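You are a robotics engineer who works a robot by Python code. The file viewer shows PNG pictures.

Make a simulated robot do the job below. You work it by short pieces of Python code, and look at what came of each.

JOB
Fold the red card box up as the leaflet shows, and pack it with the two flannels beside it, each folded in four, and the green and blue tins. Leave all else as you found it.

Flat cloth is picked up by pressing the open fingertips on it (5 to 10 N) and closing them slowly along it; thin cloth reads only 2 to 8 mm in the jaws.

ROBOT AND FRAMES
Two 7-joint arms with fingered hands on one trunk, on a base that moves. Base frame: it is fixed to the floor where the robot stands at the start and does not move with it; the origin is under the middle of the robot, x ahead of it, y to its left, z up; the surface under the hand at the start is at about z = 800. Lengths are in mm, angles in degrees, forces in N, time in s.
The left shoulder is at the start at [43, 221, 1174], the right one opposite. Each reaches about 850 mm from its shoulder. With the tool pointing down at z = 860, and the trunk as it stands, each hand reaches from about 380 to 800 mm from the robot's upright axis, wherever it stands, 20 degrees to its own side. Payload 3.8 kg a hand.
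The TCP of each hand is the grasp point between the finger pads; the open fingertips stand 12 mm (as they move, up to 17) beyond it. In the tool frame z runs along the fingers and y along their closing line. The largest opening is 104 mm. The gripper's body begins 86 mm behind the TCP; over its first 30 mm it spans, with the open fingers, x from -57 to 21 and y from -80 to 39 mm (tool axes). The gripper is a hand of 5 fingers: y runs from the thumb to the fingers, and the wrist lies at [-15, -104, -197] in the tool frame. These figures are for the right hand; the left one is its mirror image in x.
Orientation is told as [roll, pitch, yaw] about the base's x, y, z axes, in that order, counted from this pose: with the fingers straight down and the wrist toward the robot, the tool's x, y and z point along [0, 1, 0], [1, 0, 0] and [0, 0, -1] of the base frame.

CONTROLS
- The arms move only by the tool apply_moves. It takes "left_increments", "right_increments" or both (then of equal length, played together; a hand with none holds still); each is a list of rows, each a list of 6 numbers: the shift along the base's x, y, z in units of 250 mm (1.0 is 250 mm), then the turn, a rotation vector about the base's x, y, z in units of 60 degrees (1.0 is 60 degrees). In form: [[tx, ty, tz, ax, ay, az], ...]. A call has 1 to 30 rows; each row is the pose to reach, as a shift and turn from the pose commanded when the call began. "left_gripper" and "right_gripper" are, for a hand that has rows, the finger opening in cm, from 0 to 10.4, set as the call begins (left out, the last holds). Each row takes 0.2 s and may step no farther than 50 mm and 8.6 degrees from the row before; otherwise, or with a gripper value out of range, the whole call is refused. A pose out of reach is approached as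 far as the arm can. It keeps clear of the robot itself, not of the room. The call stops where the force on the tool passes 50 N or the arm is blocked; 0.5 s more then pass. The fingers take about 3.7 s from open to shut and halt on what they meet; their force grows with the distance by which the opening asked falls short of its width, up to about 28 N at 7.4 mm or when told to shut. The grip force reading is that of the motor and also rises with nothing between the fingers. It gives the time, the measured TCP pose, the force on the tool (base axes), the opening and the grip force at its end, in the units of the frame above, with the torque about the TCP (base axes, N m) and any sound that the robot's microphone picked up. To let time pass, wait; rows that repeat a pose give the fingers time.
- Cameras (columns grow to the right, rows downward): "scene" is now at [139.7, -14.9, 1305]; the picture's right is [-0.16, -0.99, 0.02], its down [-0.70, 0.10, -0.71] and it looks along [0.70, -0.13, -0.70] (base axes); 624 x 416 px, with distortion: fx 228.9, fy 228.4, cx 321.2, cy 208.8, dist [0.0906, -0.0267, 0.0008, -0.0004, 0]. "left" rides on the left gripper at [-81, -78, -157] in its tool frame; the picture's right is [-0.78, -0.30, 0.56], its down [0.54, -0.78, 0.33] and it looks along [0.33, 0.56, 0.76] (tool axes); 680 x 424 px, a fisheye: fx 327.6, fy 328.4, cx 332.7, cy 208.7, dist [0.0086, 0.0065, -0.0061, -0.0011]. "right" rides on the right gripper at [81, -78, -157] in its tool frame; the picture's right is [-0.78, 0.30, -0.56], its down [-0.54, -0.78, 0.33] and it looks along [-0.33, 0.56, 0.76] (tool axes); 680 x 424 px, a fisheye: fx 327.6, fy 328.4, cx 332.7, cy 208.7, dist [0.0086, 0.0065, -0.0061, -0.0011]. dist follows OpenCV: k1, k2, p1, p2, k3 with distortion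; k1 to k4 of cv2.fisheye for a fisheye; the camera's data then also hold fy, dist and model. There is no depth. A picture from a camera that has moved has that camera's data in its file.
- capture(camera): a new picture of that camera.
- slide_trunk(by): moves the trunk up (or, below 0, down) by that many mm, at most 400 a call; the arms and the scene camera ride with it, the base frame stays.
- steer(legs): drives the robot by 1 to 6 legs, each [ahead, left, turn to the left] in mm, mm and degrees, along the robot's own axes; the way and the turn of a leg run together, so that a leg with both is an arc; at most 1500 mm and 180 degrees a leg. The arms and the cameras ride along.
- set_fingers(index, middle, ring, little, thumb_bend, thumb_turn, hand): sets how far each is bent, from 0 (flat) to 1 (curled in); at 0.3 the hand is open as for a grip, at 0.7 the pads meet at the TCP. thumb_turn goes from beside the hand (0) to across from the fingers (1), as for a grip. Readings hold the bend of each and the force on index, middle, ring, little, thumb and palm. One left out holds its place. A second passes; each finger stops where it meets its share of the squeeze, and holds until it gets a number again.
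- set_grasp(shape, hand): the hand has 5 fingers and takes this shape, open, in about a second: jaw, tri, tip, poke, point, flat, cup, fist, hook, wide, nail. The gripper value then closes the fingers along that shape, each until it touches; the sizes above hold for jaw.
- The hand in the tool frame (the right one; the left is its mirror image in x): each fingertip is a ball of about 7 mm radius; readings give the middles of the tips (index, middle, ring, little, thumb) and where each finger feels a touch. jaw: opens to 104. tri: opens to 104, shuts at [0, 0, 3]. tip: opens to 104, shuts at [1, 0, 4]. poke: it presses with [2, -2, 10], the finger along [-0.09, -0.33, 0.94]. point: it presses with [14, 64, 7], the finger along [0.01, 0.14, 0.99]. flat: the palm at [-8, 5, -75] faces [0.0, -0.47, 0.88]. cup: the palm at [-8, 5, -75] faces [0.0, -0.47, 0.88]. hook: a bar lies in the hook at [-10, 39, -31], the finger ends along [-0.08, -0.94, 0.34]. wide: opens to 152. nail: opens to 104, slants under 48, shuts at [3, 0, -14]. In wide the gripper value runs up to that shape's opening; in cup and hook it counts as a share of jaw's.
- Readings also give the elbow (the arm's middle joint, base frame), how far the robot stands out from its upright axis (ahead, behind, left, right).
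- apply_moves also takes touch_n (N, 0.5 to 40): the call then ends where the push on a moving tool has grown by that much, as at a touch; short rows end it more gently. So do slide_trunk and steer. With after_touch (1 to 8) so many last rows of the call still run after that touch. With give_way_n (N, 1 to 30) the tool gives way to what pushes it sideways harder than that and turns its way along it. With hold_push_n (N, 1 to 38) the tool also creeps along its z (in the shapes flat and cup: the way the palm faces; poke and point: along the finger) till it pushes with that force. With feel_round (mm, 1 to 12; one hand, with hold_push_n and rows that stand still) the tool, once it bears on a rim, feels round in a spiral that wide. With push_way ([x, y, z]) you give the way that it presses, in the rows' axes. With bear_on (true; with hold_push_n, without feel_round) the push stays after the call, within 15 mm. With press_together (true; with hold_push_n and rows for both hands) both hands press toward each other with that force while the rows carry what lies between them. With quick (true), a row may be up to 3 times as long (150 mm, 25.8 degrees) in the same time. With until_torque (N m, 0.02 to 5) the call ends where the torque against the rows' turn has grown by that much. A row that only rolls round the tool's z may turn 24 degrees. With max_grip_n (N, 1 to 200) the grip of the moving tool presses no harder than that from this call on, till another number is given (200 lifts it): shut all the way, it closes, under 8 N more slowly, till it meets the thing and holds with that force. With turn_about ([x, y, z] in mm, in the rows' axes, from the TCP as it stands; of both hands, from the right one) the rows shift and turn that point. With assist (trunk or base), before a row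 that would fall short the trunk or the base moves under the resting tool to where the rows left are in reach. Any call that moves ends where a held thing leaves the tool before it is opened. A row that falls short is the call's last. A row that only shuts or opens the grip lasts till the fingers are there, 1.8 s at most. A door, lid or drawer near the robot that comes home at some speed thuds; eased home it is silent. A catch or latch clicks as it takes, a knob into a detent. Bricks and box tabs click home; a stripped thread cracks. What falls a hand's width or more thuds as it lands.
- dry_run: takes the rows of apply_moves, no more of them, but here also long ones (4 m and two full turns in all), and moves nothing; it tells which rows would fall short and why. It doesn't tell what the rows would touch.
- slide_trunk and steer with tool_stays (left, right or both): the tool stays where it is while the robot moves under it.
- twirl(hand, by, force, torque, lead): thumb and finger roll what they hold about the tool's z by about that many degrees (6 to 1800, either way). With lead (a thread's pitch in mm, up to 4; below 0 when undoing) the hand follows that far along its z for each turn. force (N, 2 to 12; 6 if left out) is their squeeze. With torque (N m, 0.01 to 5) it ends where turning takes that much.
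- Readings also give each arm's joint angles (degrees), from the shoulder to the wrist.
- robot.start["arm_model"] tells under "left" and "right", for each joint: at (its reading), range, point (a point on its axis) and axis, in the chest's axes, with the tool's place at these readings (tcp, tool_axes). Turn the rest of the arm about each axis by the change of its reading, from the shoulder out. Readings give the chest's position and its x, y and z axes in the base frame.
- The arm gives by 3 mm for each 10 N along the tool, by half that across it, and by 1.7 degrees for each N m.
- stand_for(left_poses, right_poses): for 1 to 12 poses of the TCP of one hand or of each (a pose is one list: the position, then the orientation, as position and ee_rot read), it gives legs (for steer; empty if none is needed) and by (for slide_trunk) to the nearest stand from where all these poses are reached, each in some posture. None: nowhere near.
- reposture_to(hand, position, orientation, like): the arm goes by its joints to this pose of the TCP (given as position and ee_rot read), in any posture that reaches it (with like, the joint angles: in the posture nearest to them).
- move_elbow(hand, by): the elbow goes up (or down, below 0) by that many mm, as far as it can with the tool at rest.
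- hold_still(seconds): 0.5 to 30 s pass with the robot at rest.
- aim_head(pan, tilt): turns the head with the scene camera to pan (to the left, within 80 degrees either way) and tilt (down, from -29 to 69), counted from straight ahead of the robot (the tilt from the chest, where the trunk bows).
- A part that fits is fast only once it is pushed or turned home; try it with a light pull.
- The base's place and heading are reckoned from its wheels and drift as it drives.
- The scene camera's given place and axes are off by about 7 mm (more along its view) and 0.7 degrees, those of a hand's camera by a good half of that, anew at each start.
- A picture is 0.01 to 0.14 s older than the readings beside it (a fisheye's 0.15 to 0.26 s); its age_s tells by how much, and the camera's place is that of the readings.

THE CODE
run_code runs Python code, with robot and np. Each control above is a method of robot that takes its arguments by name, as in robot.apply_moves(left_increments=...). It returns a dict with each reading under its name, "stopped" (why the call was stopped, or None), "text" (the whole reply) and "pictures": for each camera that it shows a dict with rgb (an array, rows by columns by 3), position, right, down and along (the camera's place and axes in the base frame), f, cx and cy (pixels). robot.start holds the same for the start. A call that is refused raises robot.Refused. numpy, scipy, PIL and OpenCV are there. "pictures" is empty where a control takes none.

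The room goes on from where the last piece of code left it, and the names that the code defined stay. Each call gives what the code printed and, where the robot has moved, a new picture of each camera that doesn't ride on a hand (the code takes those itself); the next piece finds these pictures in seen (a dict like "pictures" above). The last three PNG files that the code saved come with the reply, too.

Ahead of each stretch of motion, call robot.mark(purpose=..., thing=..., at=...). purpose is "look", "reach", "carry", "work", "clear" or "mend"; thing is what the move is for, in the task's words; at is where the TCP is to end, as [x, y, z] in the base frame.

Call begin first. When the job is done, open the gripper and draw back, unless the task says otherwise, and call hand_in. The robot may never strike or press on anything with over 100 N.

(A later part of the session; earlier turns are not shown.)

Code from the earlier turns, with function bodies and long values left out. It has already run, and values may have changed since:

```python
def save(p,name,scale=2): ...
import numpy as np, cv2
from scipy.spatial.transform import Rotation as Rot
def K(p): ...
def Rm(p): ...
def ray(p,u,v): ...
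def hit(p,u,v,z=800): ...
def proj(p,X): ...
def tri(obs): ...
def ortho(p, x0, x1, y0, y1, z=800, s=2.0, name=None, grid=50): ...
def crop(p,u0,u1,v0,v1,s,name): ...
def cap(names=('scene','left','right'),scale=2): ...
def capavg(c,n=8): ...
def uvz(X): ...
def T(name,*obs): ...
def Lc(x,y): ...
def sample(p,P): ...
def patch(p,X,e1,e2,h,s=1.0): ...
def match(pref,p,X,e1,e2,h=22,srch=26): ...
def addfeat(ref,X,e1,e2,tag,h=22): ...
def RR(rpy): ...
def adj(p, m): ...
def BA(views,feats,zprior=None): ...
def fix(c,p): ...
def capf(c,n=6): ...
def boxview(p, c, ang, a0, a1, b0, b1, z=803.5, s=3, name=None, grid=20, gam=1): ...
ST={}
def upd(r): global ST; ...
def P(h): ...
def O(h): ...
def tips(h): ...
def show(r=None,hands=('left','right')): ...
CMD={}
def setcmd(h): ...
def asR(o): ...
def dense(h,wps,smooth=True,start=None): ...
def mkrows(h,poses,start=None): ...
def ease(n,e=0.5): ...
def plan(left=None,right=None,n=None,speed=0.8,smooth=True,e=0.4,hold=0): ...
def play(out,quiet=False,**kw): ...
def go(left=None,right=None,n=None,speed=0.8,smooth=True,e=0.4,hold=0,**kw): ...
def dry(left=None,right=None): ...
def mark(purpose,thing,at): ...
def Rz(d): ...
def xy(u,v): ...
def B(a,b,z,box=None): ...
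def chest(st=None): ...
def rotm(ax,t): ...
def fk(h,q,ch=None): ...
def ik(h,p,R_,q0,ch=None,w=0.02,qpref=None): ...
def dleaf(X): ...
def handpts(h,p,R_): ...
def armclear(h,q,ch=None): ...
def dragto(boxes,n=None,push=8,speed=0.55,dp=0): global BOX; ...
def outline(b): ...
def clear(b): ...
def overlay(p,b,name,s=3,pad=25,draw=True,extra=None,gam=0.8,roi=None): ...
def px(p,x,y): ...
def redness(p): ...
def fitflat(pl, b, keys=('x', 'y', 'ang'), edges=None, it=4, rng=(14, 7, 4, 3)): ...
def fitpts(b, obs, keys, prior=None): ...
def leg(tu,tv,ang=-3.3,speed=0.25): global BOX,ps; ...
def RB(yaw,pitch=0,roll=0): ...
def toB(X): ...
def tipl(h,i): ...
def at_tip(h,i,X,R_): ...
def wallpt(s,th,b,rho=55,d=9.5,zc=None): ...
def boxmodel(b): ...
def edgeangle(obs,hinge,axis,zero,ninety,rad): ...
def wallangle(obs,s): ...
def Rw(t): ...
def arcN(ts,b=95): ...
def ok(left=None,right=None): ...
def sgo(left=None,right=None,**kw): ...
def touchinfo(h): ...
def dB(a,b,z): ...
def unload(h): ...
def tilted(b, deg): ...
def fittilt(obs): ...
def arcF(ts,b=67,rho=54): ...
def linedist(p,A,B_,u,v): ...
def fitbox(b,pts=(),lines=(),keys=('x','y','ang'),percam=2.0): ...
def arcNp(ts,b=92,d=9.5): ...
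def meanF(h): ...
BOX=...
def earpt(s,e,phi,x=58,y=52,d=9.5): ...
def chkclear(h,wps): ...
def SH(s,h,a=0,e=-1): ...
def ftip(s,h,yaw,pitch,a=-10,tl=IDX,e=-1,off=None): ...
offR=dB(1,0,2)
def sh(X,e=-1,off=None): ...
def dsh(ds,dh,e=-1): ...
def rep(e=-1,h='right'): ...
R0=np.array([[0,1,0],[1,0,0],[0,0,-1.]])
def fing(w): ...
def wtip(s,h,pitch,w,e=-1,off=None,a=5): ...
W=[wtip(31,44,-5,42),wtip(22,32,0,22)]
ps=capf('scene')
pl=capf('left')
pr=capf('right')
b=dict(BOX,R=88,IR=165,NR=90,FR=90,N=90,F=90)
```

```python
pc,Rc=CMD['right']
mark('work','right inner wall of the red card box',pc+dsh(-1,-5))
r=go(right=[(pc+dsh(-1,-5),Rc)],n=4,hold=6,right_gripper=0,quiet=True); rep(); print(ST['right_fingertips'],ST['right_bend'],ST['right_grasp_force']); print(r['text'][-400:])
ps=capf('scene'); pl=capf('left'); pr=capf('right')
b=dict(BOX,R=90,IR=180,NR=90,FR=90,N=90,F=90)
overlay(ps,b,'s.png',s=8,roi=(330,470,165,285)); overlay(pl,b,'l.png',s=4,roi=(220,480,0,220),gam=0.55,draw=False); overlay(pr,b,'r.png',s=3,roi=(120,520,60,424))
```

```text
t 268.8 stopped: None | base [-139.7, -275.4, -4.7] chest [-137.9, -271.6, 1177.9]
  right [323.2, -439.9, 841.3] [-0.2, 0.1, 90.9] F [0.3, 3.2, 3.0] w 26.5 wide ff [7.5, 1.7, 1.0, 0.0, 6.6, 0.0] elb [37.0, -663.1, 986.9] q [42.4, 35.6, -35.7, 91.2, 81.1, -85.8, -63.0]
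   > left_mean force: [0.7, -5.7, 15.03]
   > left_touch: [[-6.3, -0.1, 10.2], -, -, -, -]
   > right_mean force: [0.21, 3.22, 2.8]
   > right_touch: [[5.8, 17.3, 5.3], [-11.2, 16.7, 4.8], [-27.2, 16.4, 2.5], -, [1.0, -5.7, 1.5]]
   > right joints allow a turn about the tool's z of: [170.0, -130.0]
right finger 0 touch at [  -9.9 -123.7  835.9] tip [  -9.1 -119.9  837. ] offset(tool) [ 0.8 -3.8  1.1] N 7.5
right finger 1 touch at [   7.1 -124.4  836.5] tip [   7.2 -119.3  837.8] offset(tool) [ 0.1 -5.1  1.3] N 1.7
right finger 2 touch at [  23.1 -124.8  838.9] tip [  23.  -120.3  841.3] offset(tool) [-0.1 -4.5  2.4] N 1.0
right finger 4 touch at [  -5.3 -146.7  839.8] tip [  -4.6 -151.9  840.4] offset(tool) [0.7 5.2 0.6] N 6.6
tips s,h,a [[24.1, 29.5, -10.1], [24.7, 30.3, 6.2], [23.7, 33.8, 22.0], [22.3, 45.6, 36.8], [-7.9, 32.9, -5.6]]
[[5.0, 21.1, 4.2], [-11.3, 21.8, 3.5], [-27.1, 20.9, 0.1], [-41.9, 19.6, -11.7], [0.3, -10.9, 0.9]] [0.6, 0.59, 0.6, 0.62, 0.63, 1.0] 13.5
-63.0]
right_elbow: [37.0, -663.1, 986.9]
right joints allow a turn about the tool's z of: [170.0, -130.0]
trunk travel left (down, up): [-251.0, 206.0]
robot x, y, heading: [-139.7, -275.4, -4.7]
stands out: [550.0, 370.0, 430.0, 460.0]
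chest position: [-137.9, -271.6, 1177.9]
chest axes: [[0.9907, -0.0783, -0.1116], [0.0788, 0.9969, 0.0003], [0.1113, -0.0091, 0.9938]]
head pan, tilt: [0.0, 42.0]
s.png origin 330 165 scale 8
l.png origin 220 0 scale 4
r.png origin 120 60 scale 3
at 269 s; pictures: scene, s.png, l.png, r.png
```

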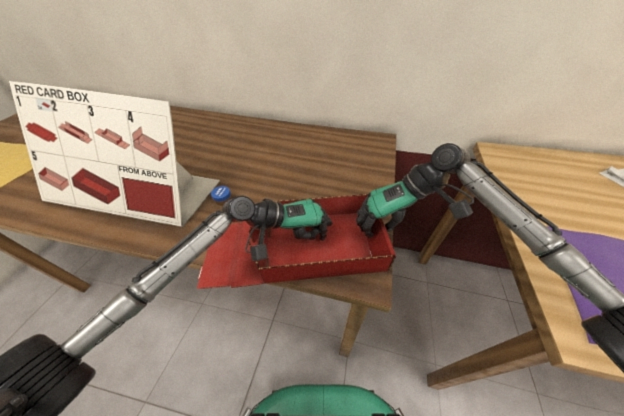

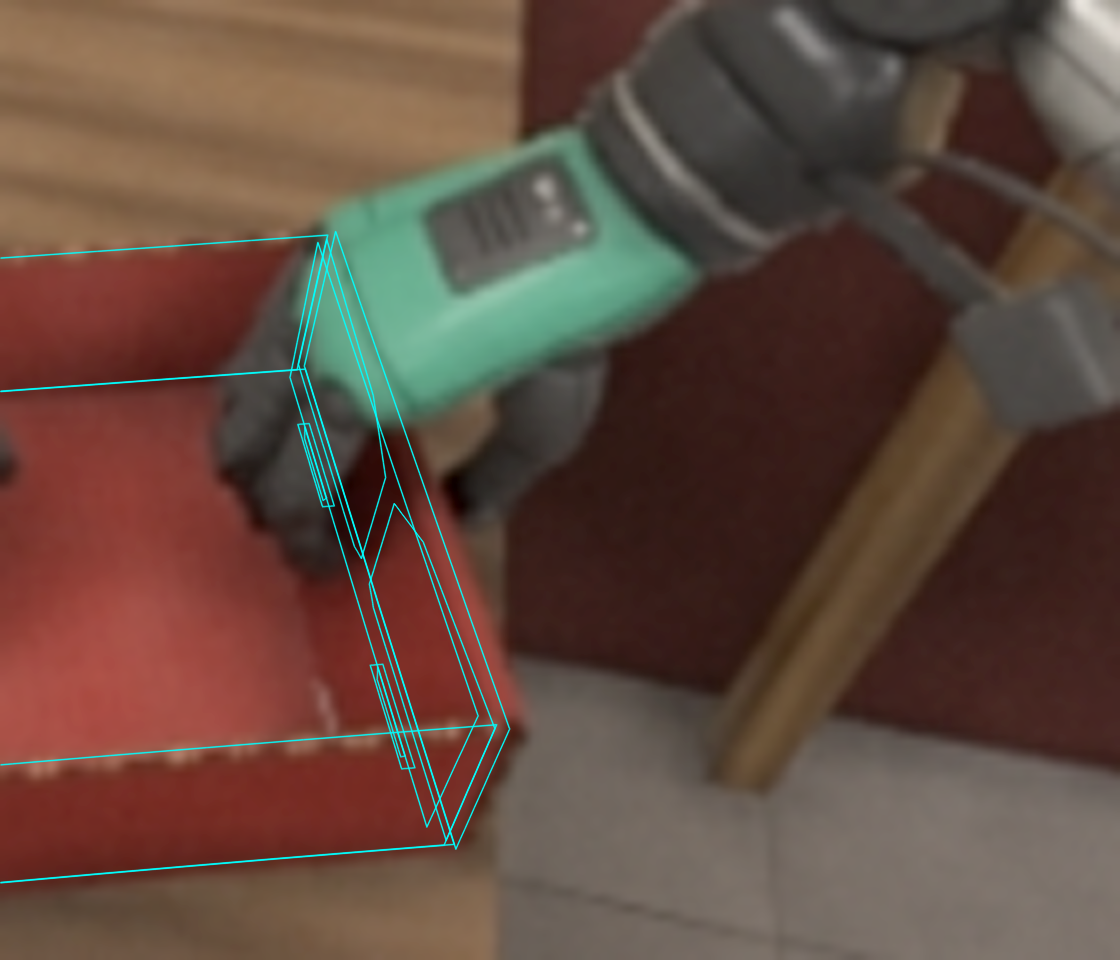

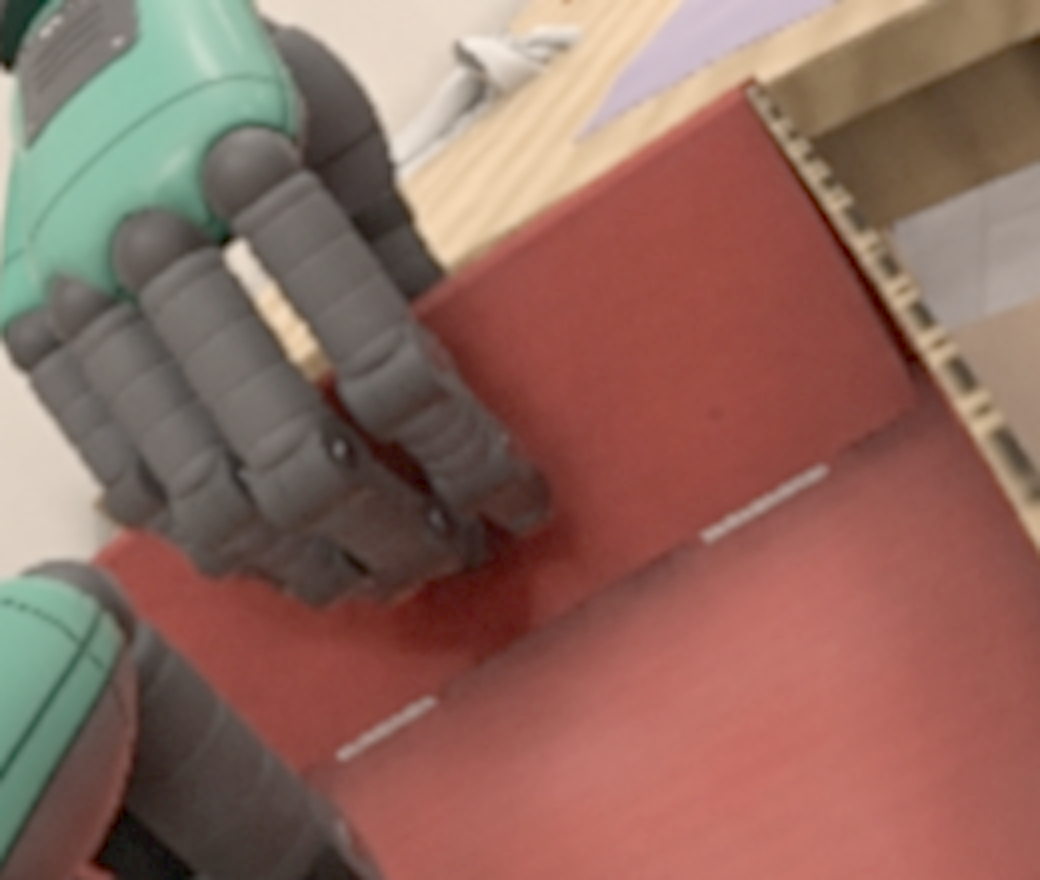

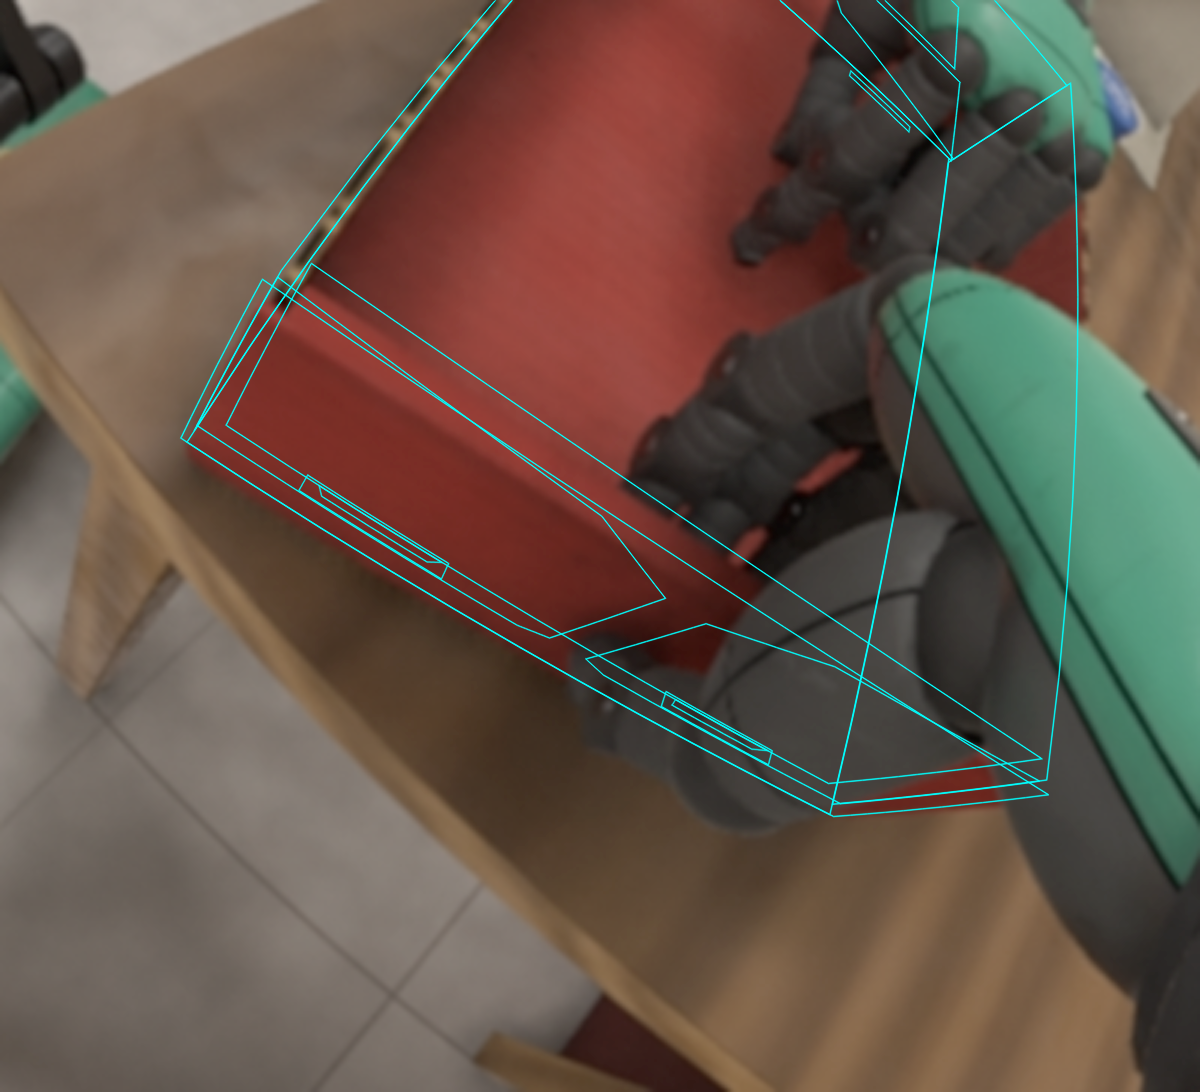

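```python
pc,Rc=CMD['right']
r=go(right=[(pc,Rc)],n=2,hold=5,right_gripper=0,max_grip_n=200,quiet=True); rep(); print(ST['right_fingertips'],ST['right_bend'],ST['right_grasp_force']); print([l for l in r['text'].split('\n') if 'sound' in l or 'click' in l])
ps=capf('scene'); pl=capf('left'); pr=capf('right')
overlay(ps,b,'s.png',s=8,roi=(330,470,165,285)); overlay(pl,b,'l.png',s=4,roi=(220,480,0,220),gam=0.55,draw=False); overlay(pr,b,'r.png',s=3,roi=(120,520,60,424),draw=False)
```

```text
t 270.7 stopped: None | base [-139.7, -275.4, -4.7] chest [-138.0, -271.7, 1177.9]
  right [323.2, -439.8, 841.9] [-0.2, -0.1, 91.0] F [0.2, 3.3, 3.4] w 21.4 wide ff [15.4, 6.4, 2.0, 0.1, 20.6, 0.1] elb [37.0, -663.1, 986.9] q [42.4, 35.6, -35.7, 91.2, 81.3, -85.8, -63.2]
   > left_mean force: [0.8, -5.65, 14.99]
   > left_touch: [[-5.1, -1.6, 9.9], -, -, -, -]
   > right_mean force: [0.06, 3.22, 3.1]
   > right_touch: [[6.0, 15.9, 5.0], [-11.2, 16.7, 5.5], [-28.1, 15.5, 0.6], -, [1.5, -6.3, 1.0]]
   > right joints allow a turn about the tool's z of: [170.0, -130.0]
right finger 0 touch at [ -10.1 -125.   836.9] tip [  -9.7 -120.4  837.7] offset(tool) [ 0.4 -4.6  0.8] N 15.4
right finger 1 touch at [   7.1 -124.3  836.5] tip [   6.3 -120.   837.5] offset(tool) [-0.8 -4.3  1. ] N 6.4
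right finger 2 touch at [  24.  -125.5  841.4] tip [  23.8 -119.9  841.5] offset(tool) [-0.2 -5.6  0.1] N 2.0
right finger 4 touch at [  -5.7 -147.2  840.9] tip [  -4.6 -151.8  841. ] offset(tool) [1.2 4.6 0.1] N 20.6
tips s,h,a [[23.6, 30.2, -10.7], [24.0, 30.0, 5.3], [24.1, 34.0, 22.8], [20.0, 46.0, 36.9], [-7.8, 33.5, -5.6]]
[[5.6, 20.5, 4.2], [-10.4, 21.0, 4.5], [-27.9, 21.1, 0.5], [-42.1, 17.1, -11.4], [0.3, -10.9, 0.9]] [0.6, 0.6, 0.61, 0.64, 0.65, 1.0] 27.6
[]
s.png origin 330 165 scale 8
l.png origin 220 0 scale 4
r.png origin 120 60 scale 3
at 271 s; pictures: scene, s.png, l.png, r.png
```

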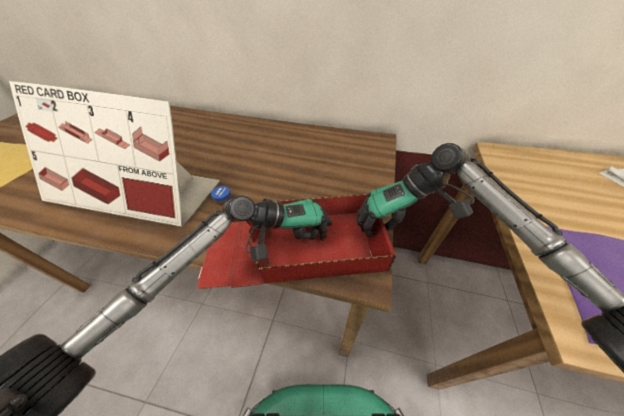

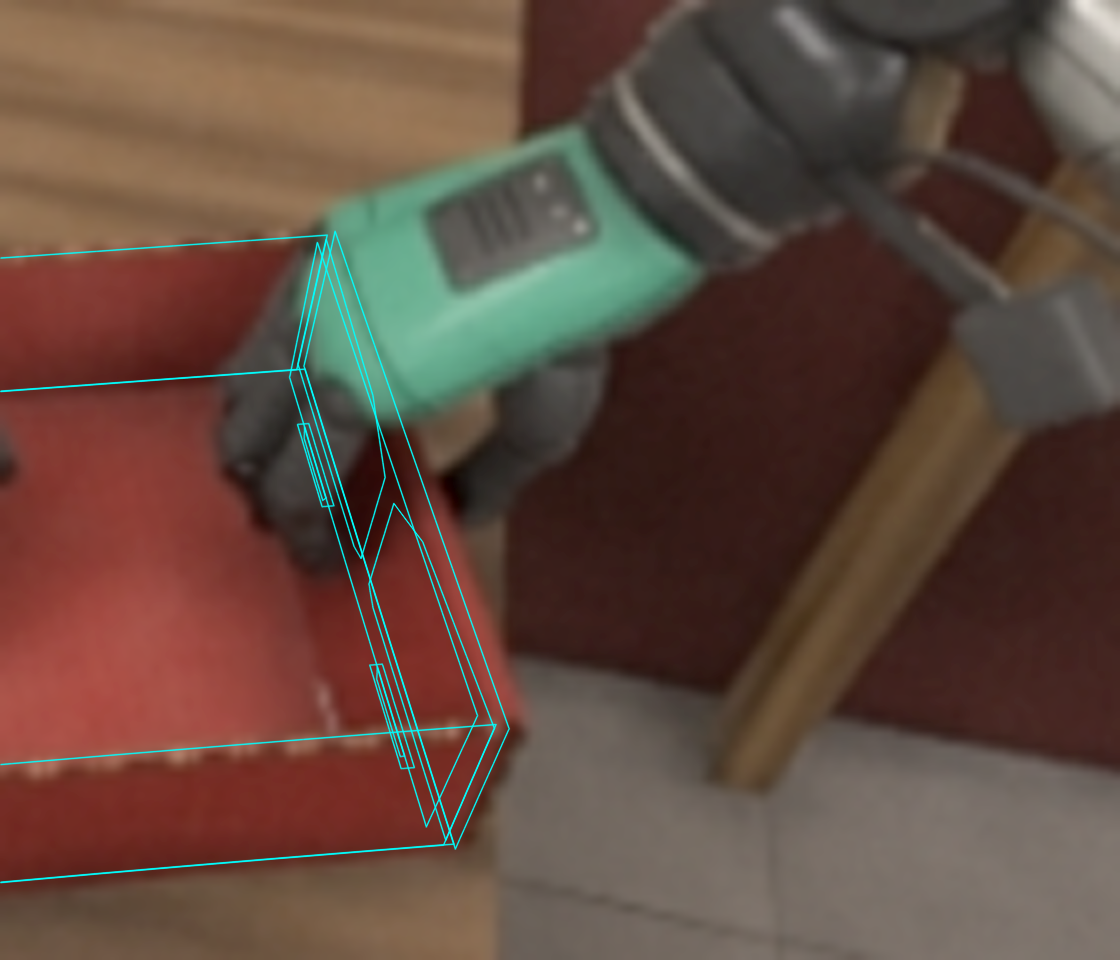

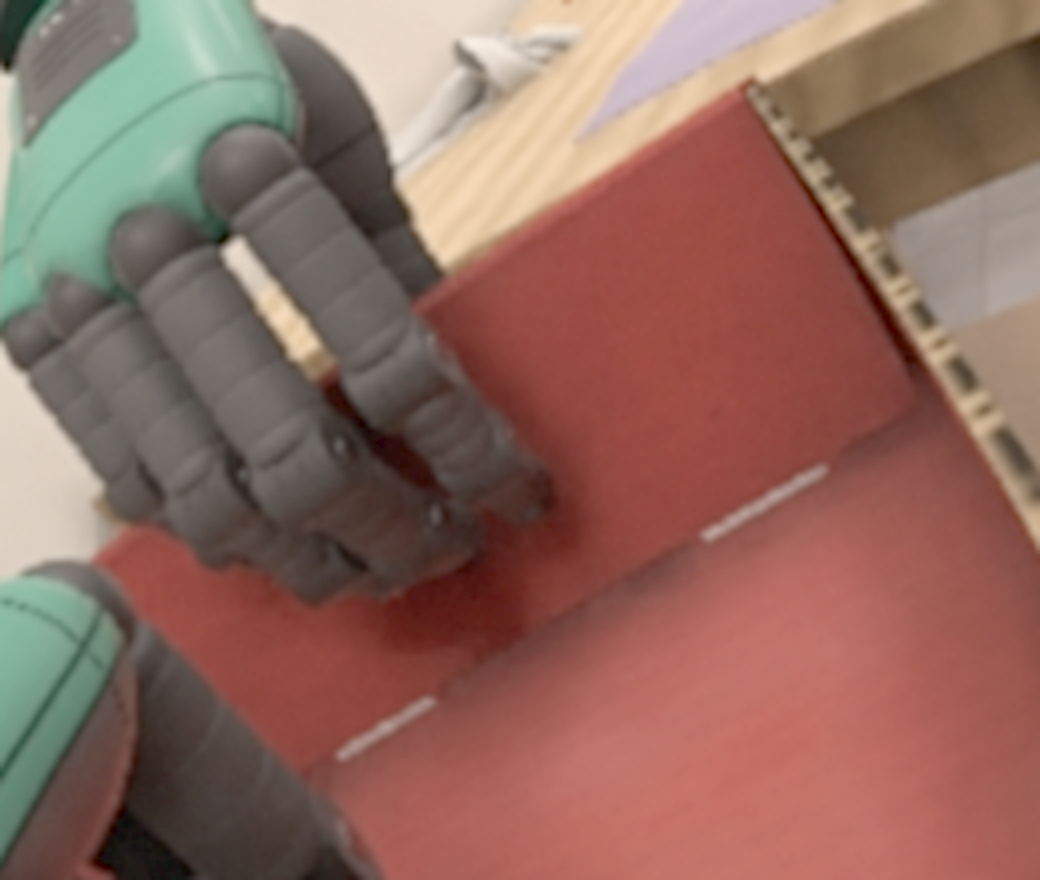

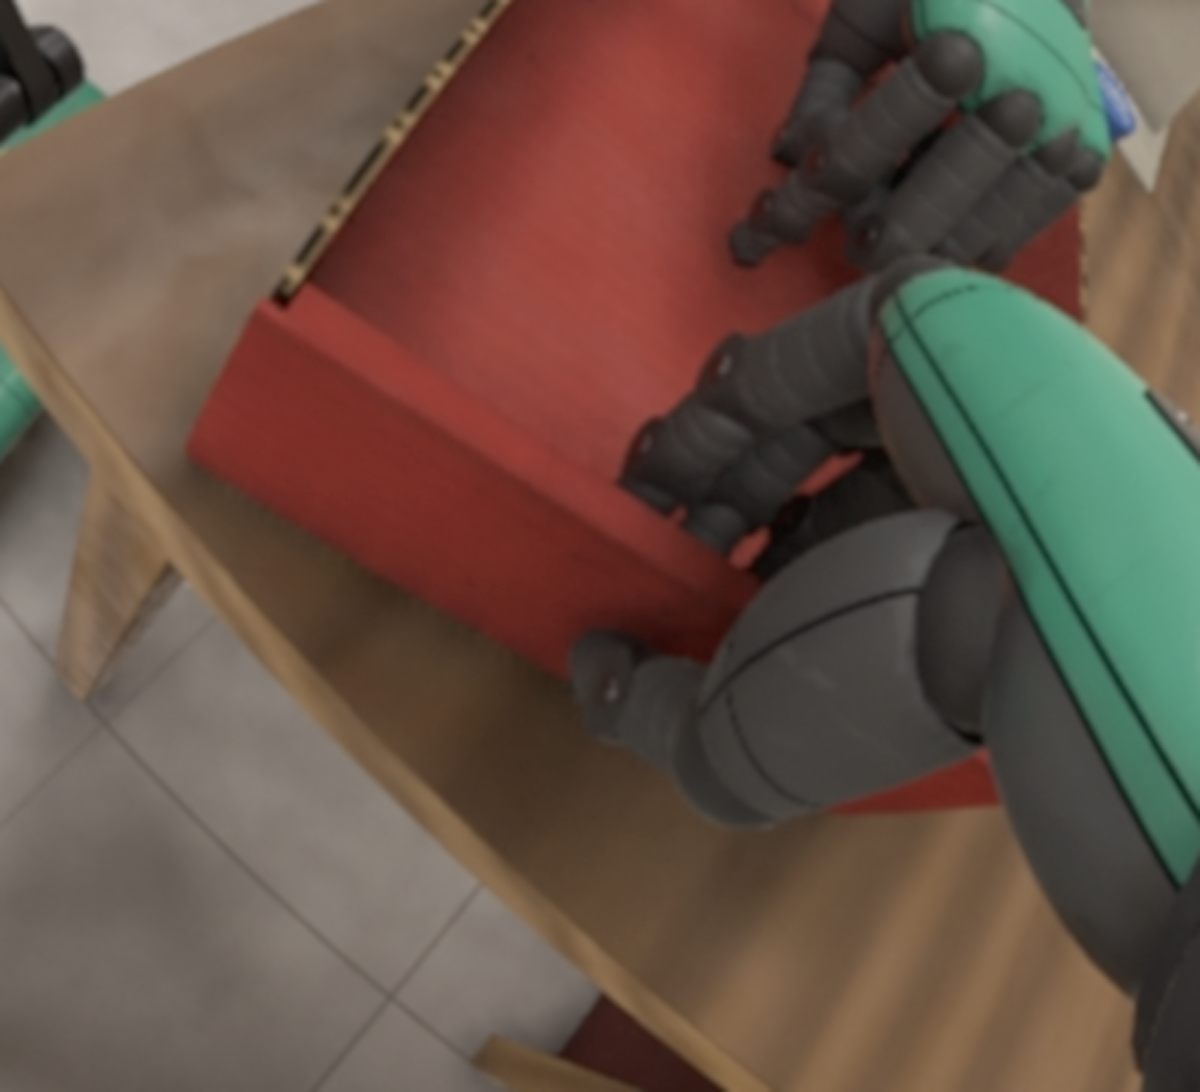

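```python
def rock(h,piv,dp,e=-1,sh_=(0,0)):
    pc,Rc=CMD[h]; ax=dB(1,0,0)*(-e)
    Q=Rot.from_rotvec(ax*np.radians(dp)).as_matrix()
    return (piv+Q@(pc-piv)+dsh(sh_[0],sh_[1],e),Q@Rc)
piv=SH(-3,33,-5)+offR
w_=rock('right',piv,12,sh_=(-1,2)); print(Rot.from_matrix(w_[1]@R0.T).as_euler('xyz',degrees=True), sh(w_[0]))
mark('work','right inner wall of the red card box',w_[0])
r=go(right=[w_],n=7,hold=3,quiet=True); rep(); print(ST['right_fingertips'],ST['right_bend'],ST['right_grasp_force']); print([l for l in r['text'].split('\n') if 'sound' in l or 'click' in l])
ps=capf('scene'); pl=capf('left'); pr=capf('right')
overlay(ps,b,'s.png',s=8,roi=(330,470,165,285)); overlay(pl,b,'l.png',s=4,roi=(220,480,0,220),gam=0.55,draw=False); overlay(pr,b,'r.png',s=3,roi=(120,520,60,424),draw=False)
```

```text
[  0.   -12.    91.27] [[ 1.7 37.2 -6. ]]
t 272.9 stopped: None | base [-139.6, -275.4, -4.7] chest [-137.0, -271.5, 1178.0]
  right [322.7, -442.4, 840.8] [0.2, -11.4, 91.2] F [-2.4, 1.4, -6.2] w 14.6 wide ff [12.1, 4.4, 1.3, 4.5, 20.9, 0.1] elb [24.0, -663.9, 977.9] q [38.3, 35.5, -30.1, 87.0, 90.7, -84.6, -71.4]
   > left_mean force: [2.57, -1.53, 15.61]
   > left_touch: [[-8.9, -3.7, 8.8], -, -, -, -]
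   > right_mean force: [-1.7, 0.91, -6.13]
   > right_touch: [[6.1, 8.6, 1.8], [-11.1, 9.0, 0.5], [-26.9, 10.3, -1.8], [-41.6, 12.0, -12.3], [0.9, -0.3, 0.3]]
   > right joints allow a turn about the tool's z of: [150.0, -120.0]
right finger 0 touch at [ -10.9 -134.7  840.8] tip [ -10.5 -130.5  840.3] offset(tool) [ 0.4 -4.  -1.3] N 12.1
right finger 1 touch at [   6.3 -134.6  842.1] tip [   6.  -130.   841.5] offset(tool) [-0.3 -4.4 -1.5] N 4.4
right finger 2 touch at [  22.1 -133.8  844.5] tip [  22.3 -128.7  844.9] offset(tool) [ 0.2 -5.1 -0.6] N 1.3
right finger 3 touch at [  36.9 -134.2  855.1] tip [  36.5 -130.8  855.6] offset(tool) [-0.4 -3.4 -0.2] N 4.5
right finger 4 touch at [  -5.7 -143.7  840.4] tip [  -5.4 -149.   840. ] offset(tool) [0.3 5.3 0.6] N 20.9
tips s,h,a [[13.5, 32.8, -11.5], [14.0, 34.0, 5.0], [15.3, 37.4, 21.3], [13.2, 48.1, 35.5], [-5.0, 32.5, -6.4]]
[[5.7, 12.6, 3.1], [-10.8, 13.4, 2.0], [-27.1, 15.4, -1.2], [-41.2, 15.4, -12.1], [0.6, -5.6, -0.3]] [0.66, 0.66, 0.64, 0.65, 0.67, 1.0] 28.1
[]
s.png origin 330 165 scale 8
l.png origin 220 0 scale 4
r.png origin 120 60 scale 3
at 273 s; pictures: scene, s.png, l.png, r.png
```

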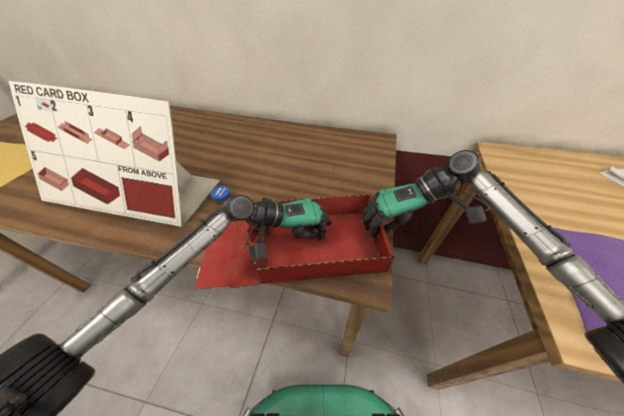

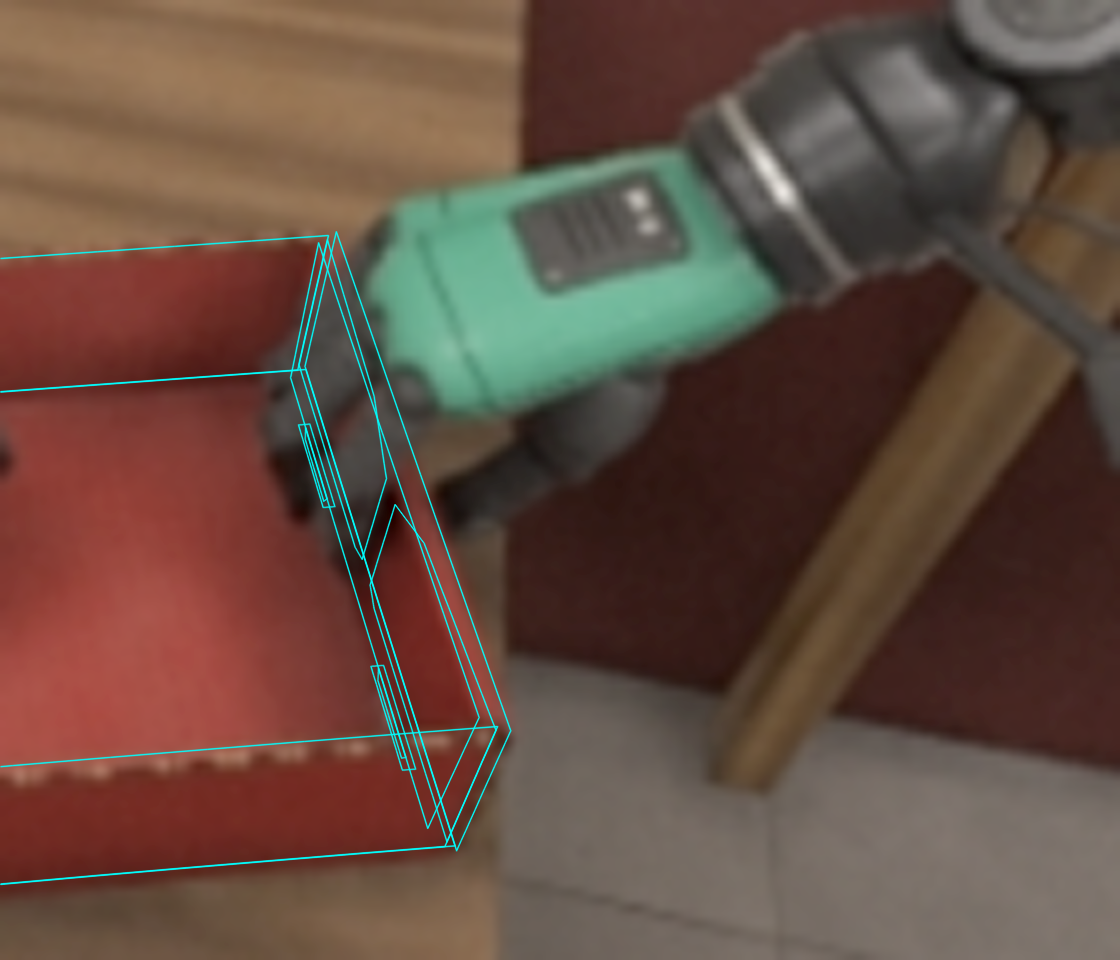

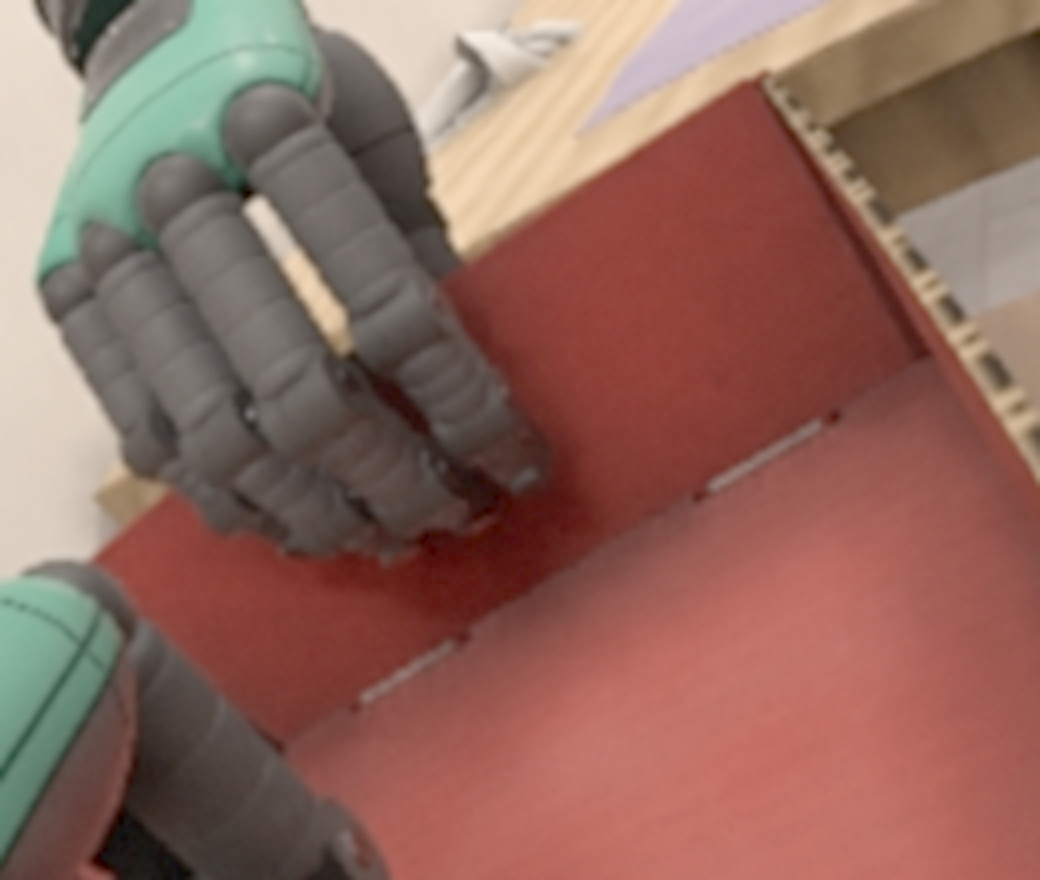

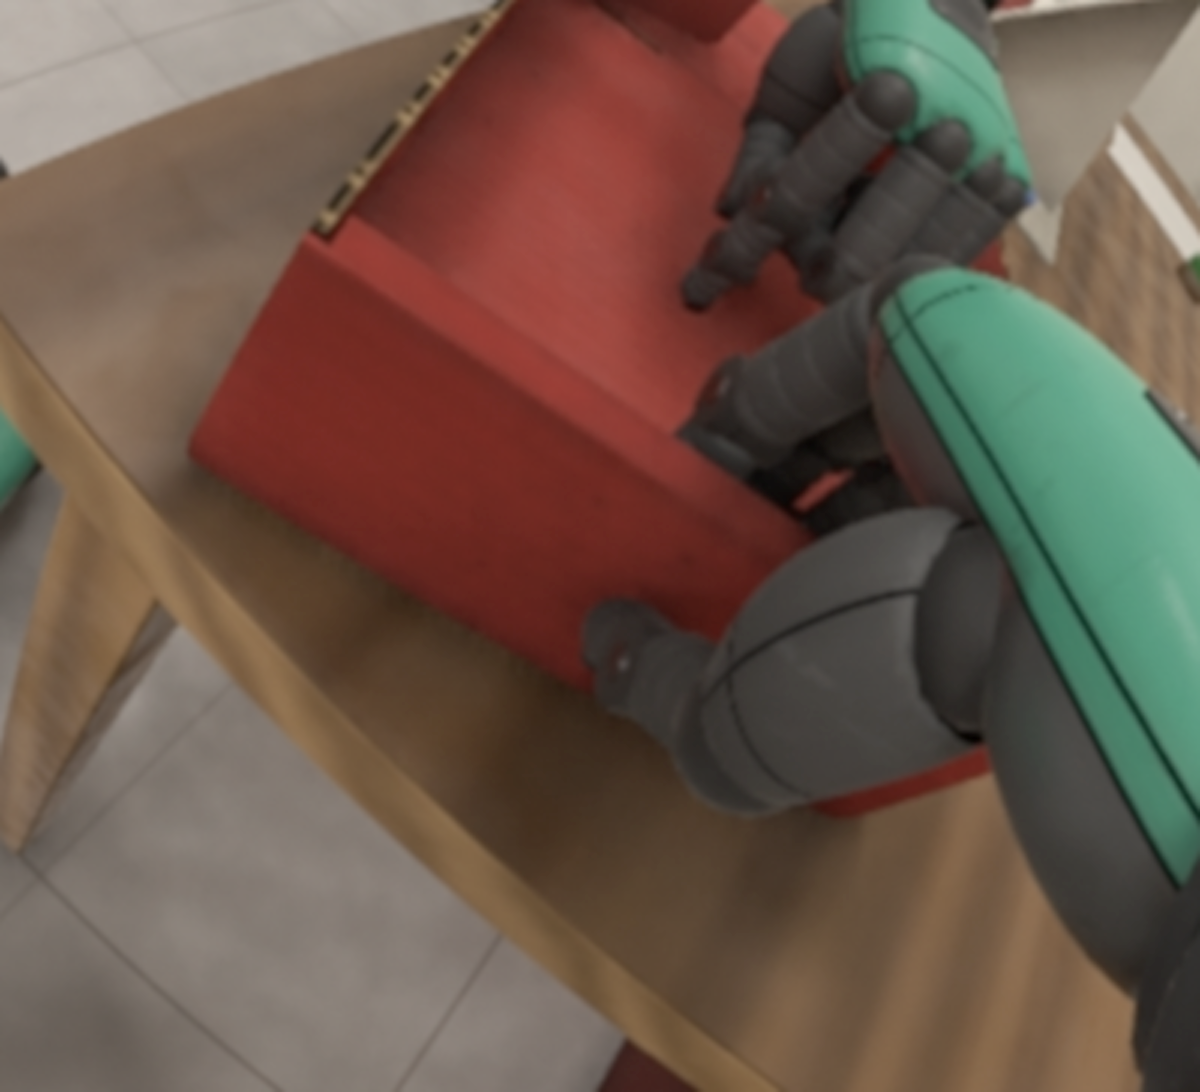

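```python
piv=SH(0,33,-5)+offR
w_=rock('right',piv,-12,sh_=(0,-6))
mark('work','tabs of the right inner wall',w_[0])
r=go(right=[w_],n=6,hold=2,quiet=True); rep(); print(ST['right_fingertips'],ST['right_bend'],ST['right_grasp_force']); print([k for k in r if not k.startswith(('left','right'))]); print([l for l in r['text'].split('\n') if 'sound' in l or 'click' in l])
ps=capf('scene'); pl=capf('left'); pr=capf('right')
overlay(ps,b,'s.png',s=8,roi=(330,470,165,285)); overlay(pl,b,'l.png',s=4,roi=(220,480,0,220),gam=0.55,draw=False); overlay(pr,b,'r.png',s=3,roi=(120,520,60,424),draw=False)
```

```text
t 274.6 stopped: None | base [-139.7, -275.4, -4.7] chest [-138.9, -271.1, 1178.9]
  right [322.8, -441.6, 840.7] [-0.3, 0.2, 91.3] F [-1.0, 0.0, 6.4] w 13.3 wide ff [14.0, 4.5, 0.9, 1.9, 21.5, 0.1] elb [38.0, -666.2, 991.1] q [43.0, 36.2, -36.9, 90.8, 81.9, -85.2, -63.6]
   > left_mean force: [-1.08, 0.13, 15.95]
   > left_touch: [[-6.2, -2.9, 8.0], -, -, -, -]
   > right_mean force: [-1.05, -0.18, 6.56]
   > right_touch: [[5.5, 9.1, 3.0], [-11.4, 8.3, 2.3], [-27.3, 8.2, -1.8], [-42.7, 8.3, -13.1], [1.0, -0.7, 0.4]]
   > right joints allow a turn about the tool's z of: [170.0, -130.0]
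right finger 0 touch at [ -10.2 -133.6  837.6] tip [ -10.4 -130.1  837.5] offset(tool) [-0.2 -3.5 -0.1] N 14.0
right finger 1 touch at [   6.7 -134.4  838.4] tip [   6.1 -129.3  838.7] offset(tool) [-0.6 -5.1  0.3] N 4.5
right finger 2 touch at [  22.6 -134.5  842.6] tip [  22.4 -128.   842.1] offset(tool) [-0.2 -6.5 -0.5] N 0.9
right finger 3 touch at [  38.  -134.3  854. ] tip [  37.3 -129.2  854.3] offset(tool) [-0.7 -5.1  0.3] N 1.9
right finger 4 touch at [  -5.7 -143.4  840.3] tip [  -5.3 -148.3  841. ] offset(tool) [0.4 4.9 0.7] N 21.5
tips s,h,a [[13.9, 30.0, -11.4], [14.7, 31.2, 5.1], [16.0, 34.6, 21.4], [14.8, 46.8, 36.3], [-4.3, 33.5, -6.3]]
[[5.7, 12.6, 3.1], [-10.8, 13.4, 2.0], [-27.1, 14.7, -1.3], [-42.0, 13.4, -13.4], [0.6, -5.6, -0.3]] [0.67, 0.66, 0.65, 0.67, 0.67, 1.0] 27.5
['stopped', 'text', 'clock', 'trunk travel left (down, up)', 'robot x, y, heading', 'stands out', 'chest position', 'chest axes', 'head pan, tilt', 'pictures']
[]
s.png origin 330 165 scale 8
l.png origin 220 0 scale 4
r.png origin 120 60 scale 3
at 275 s; pictures: scene, s.png, l.png, r.png
```

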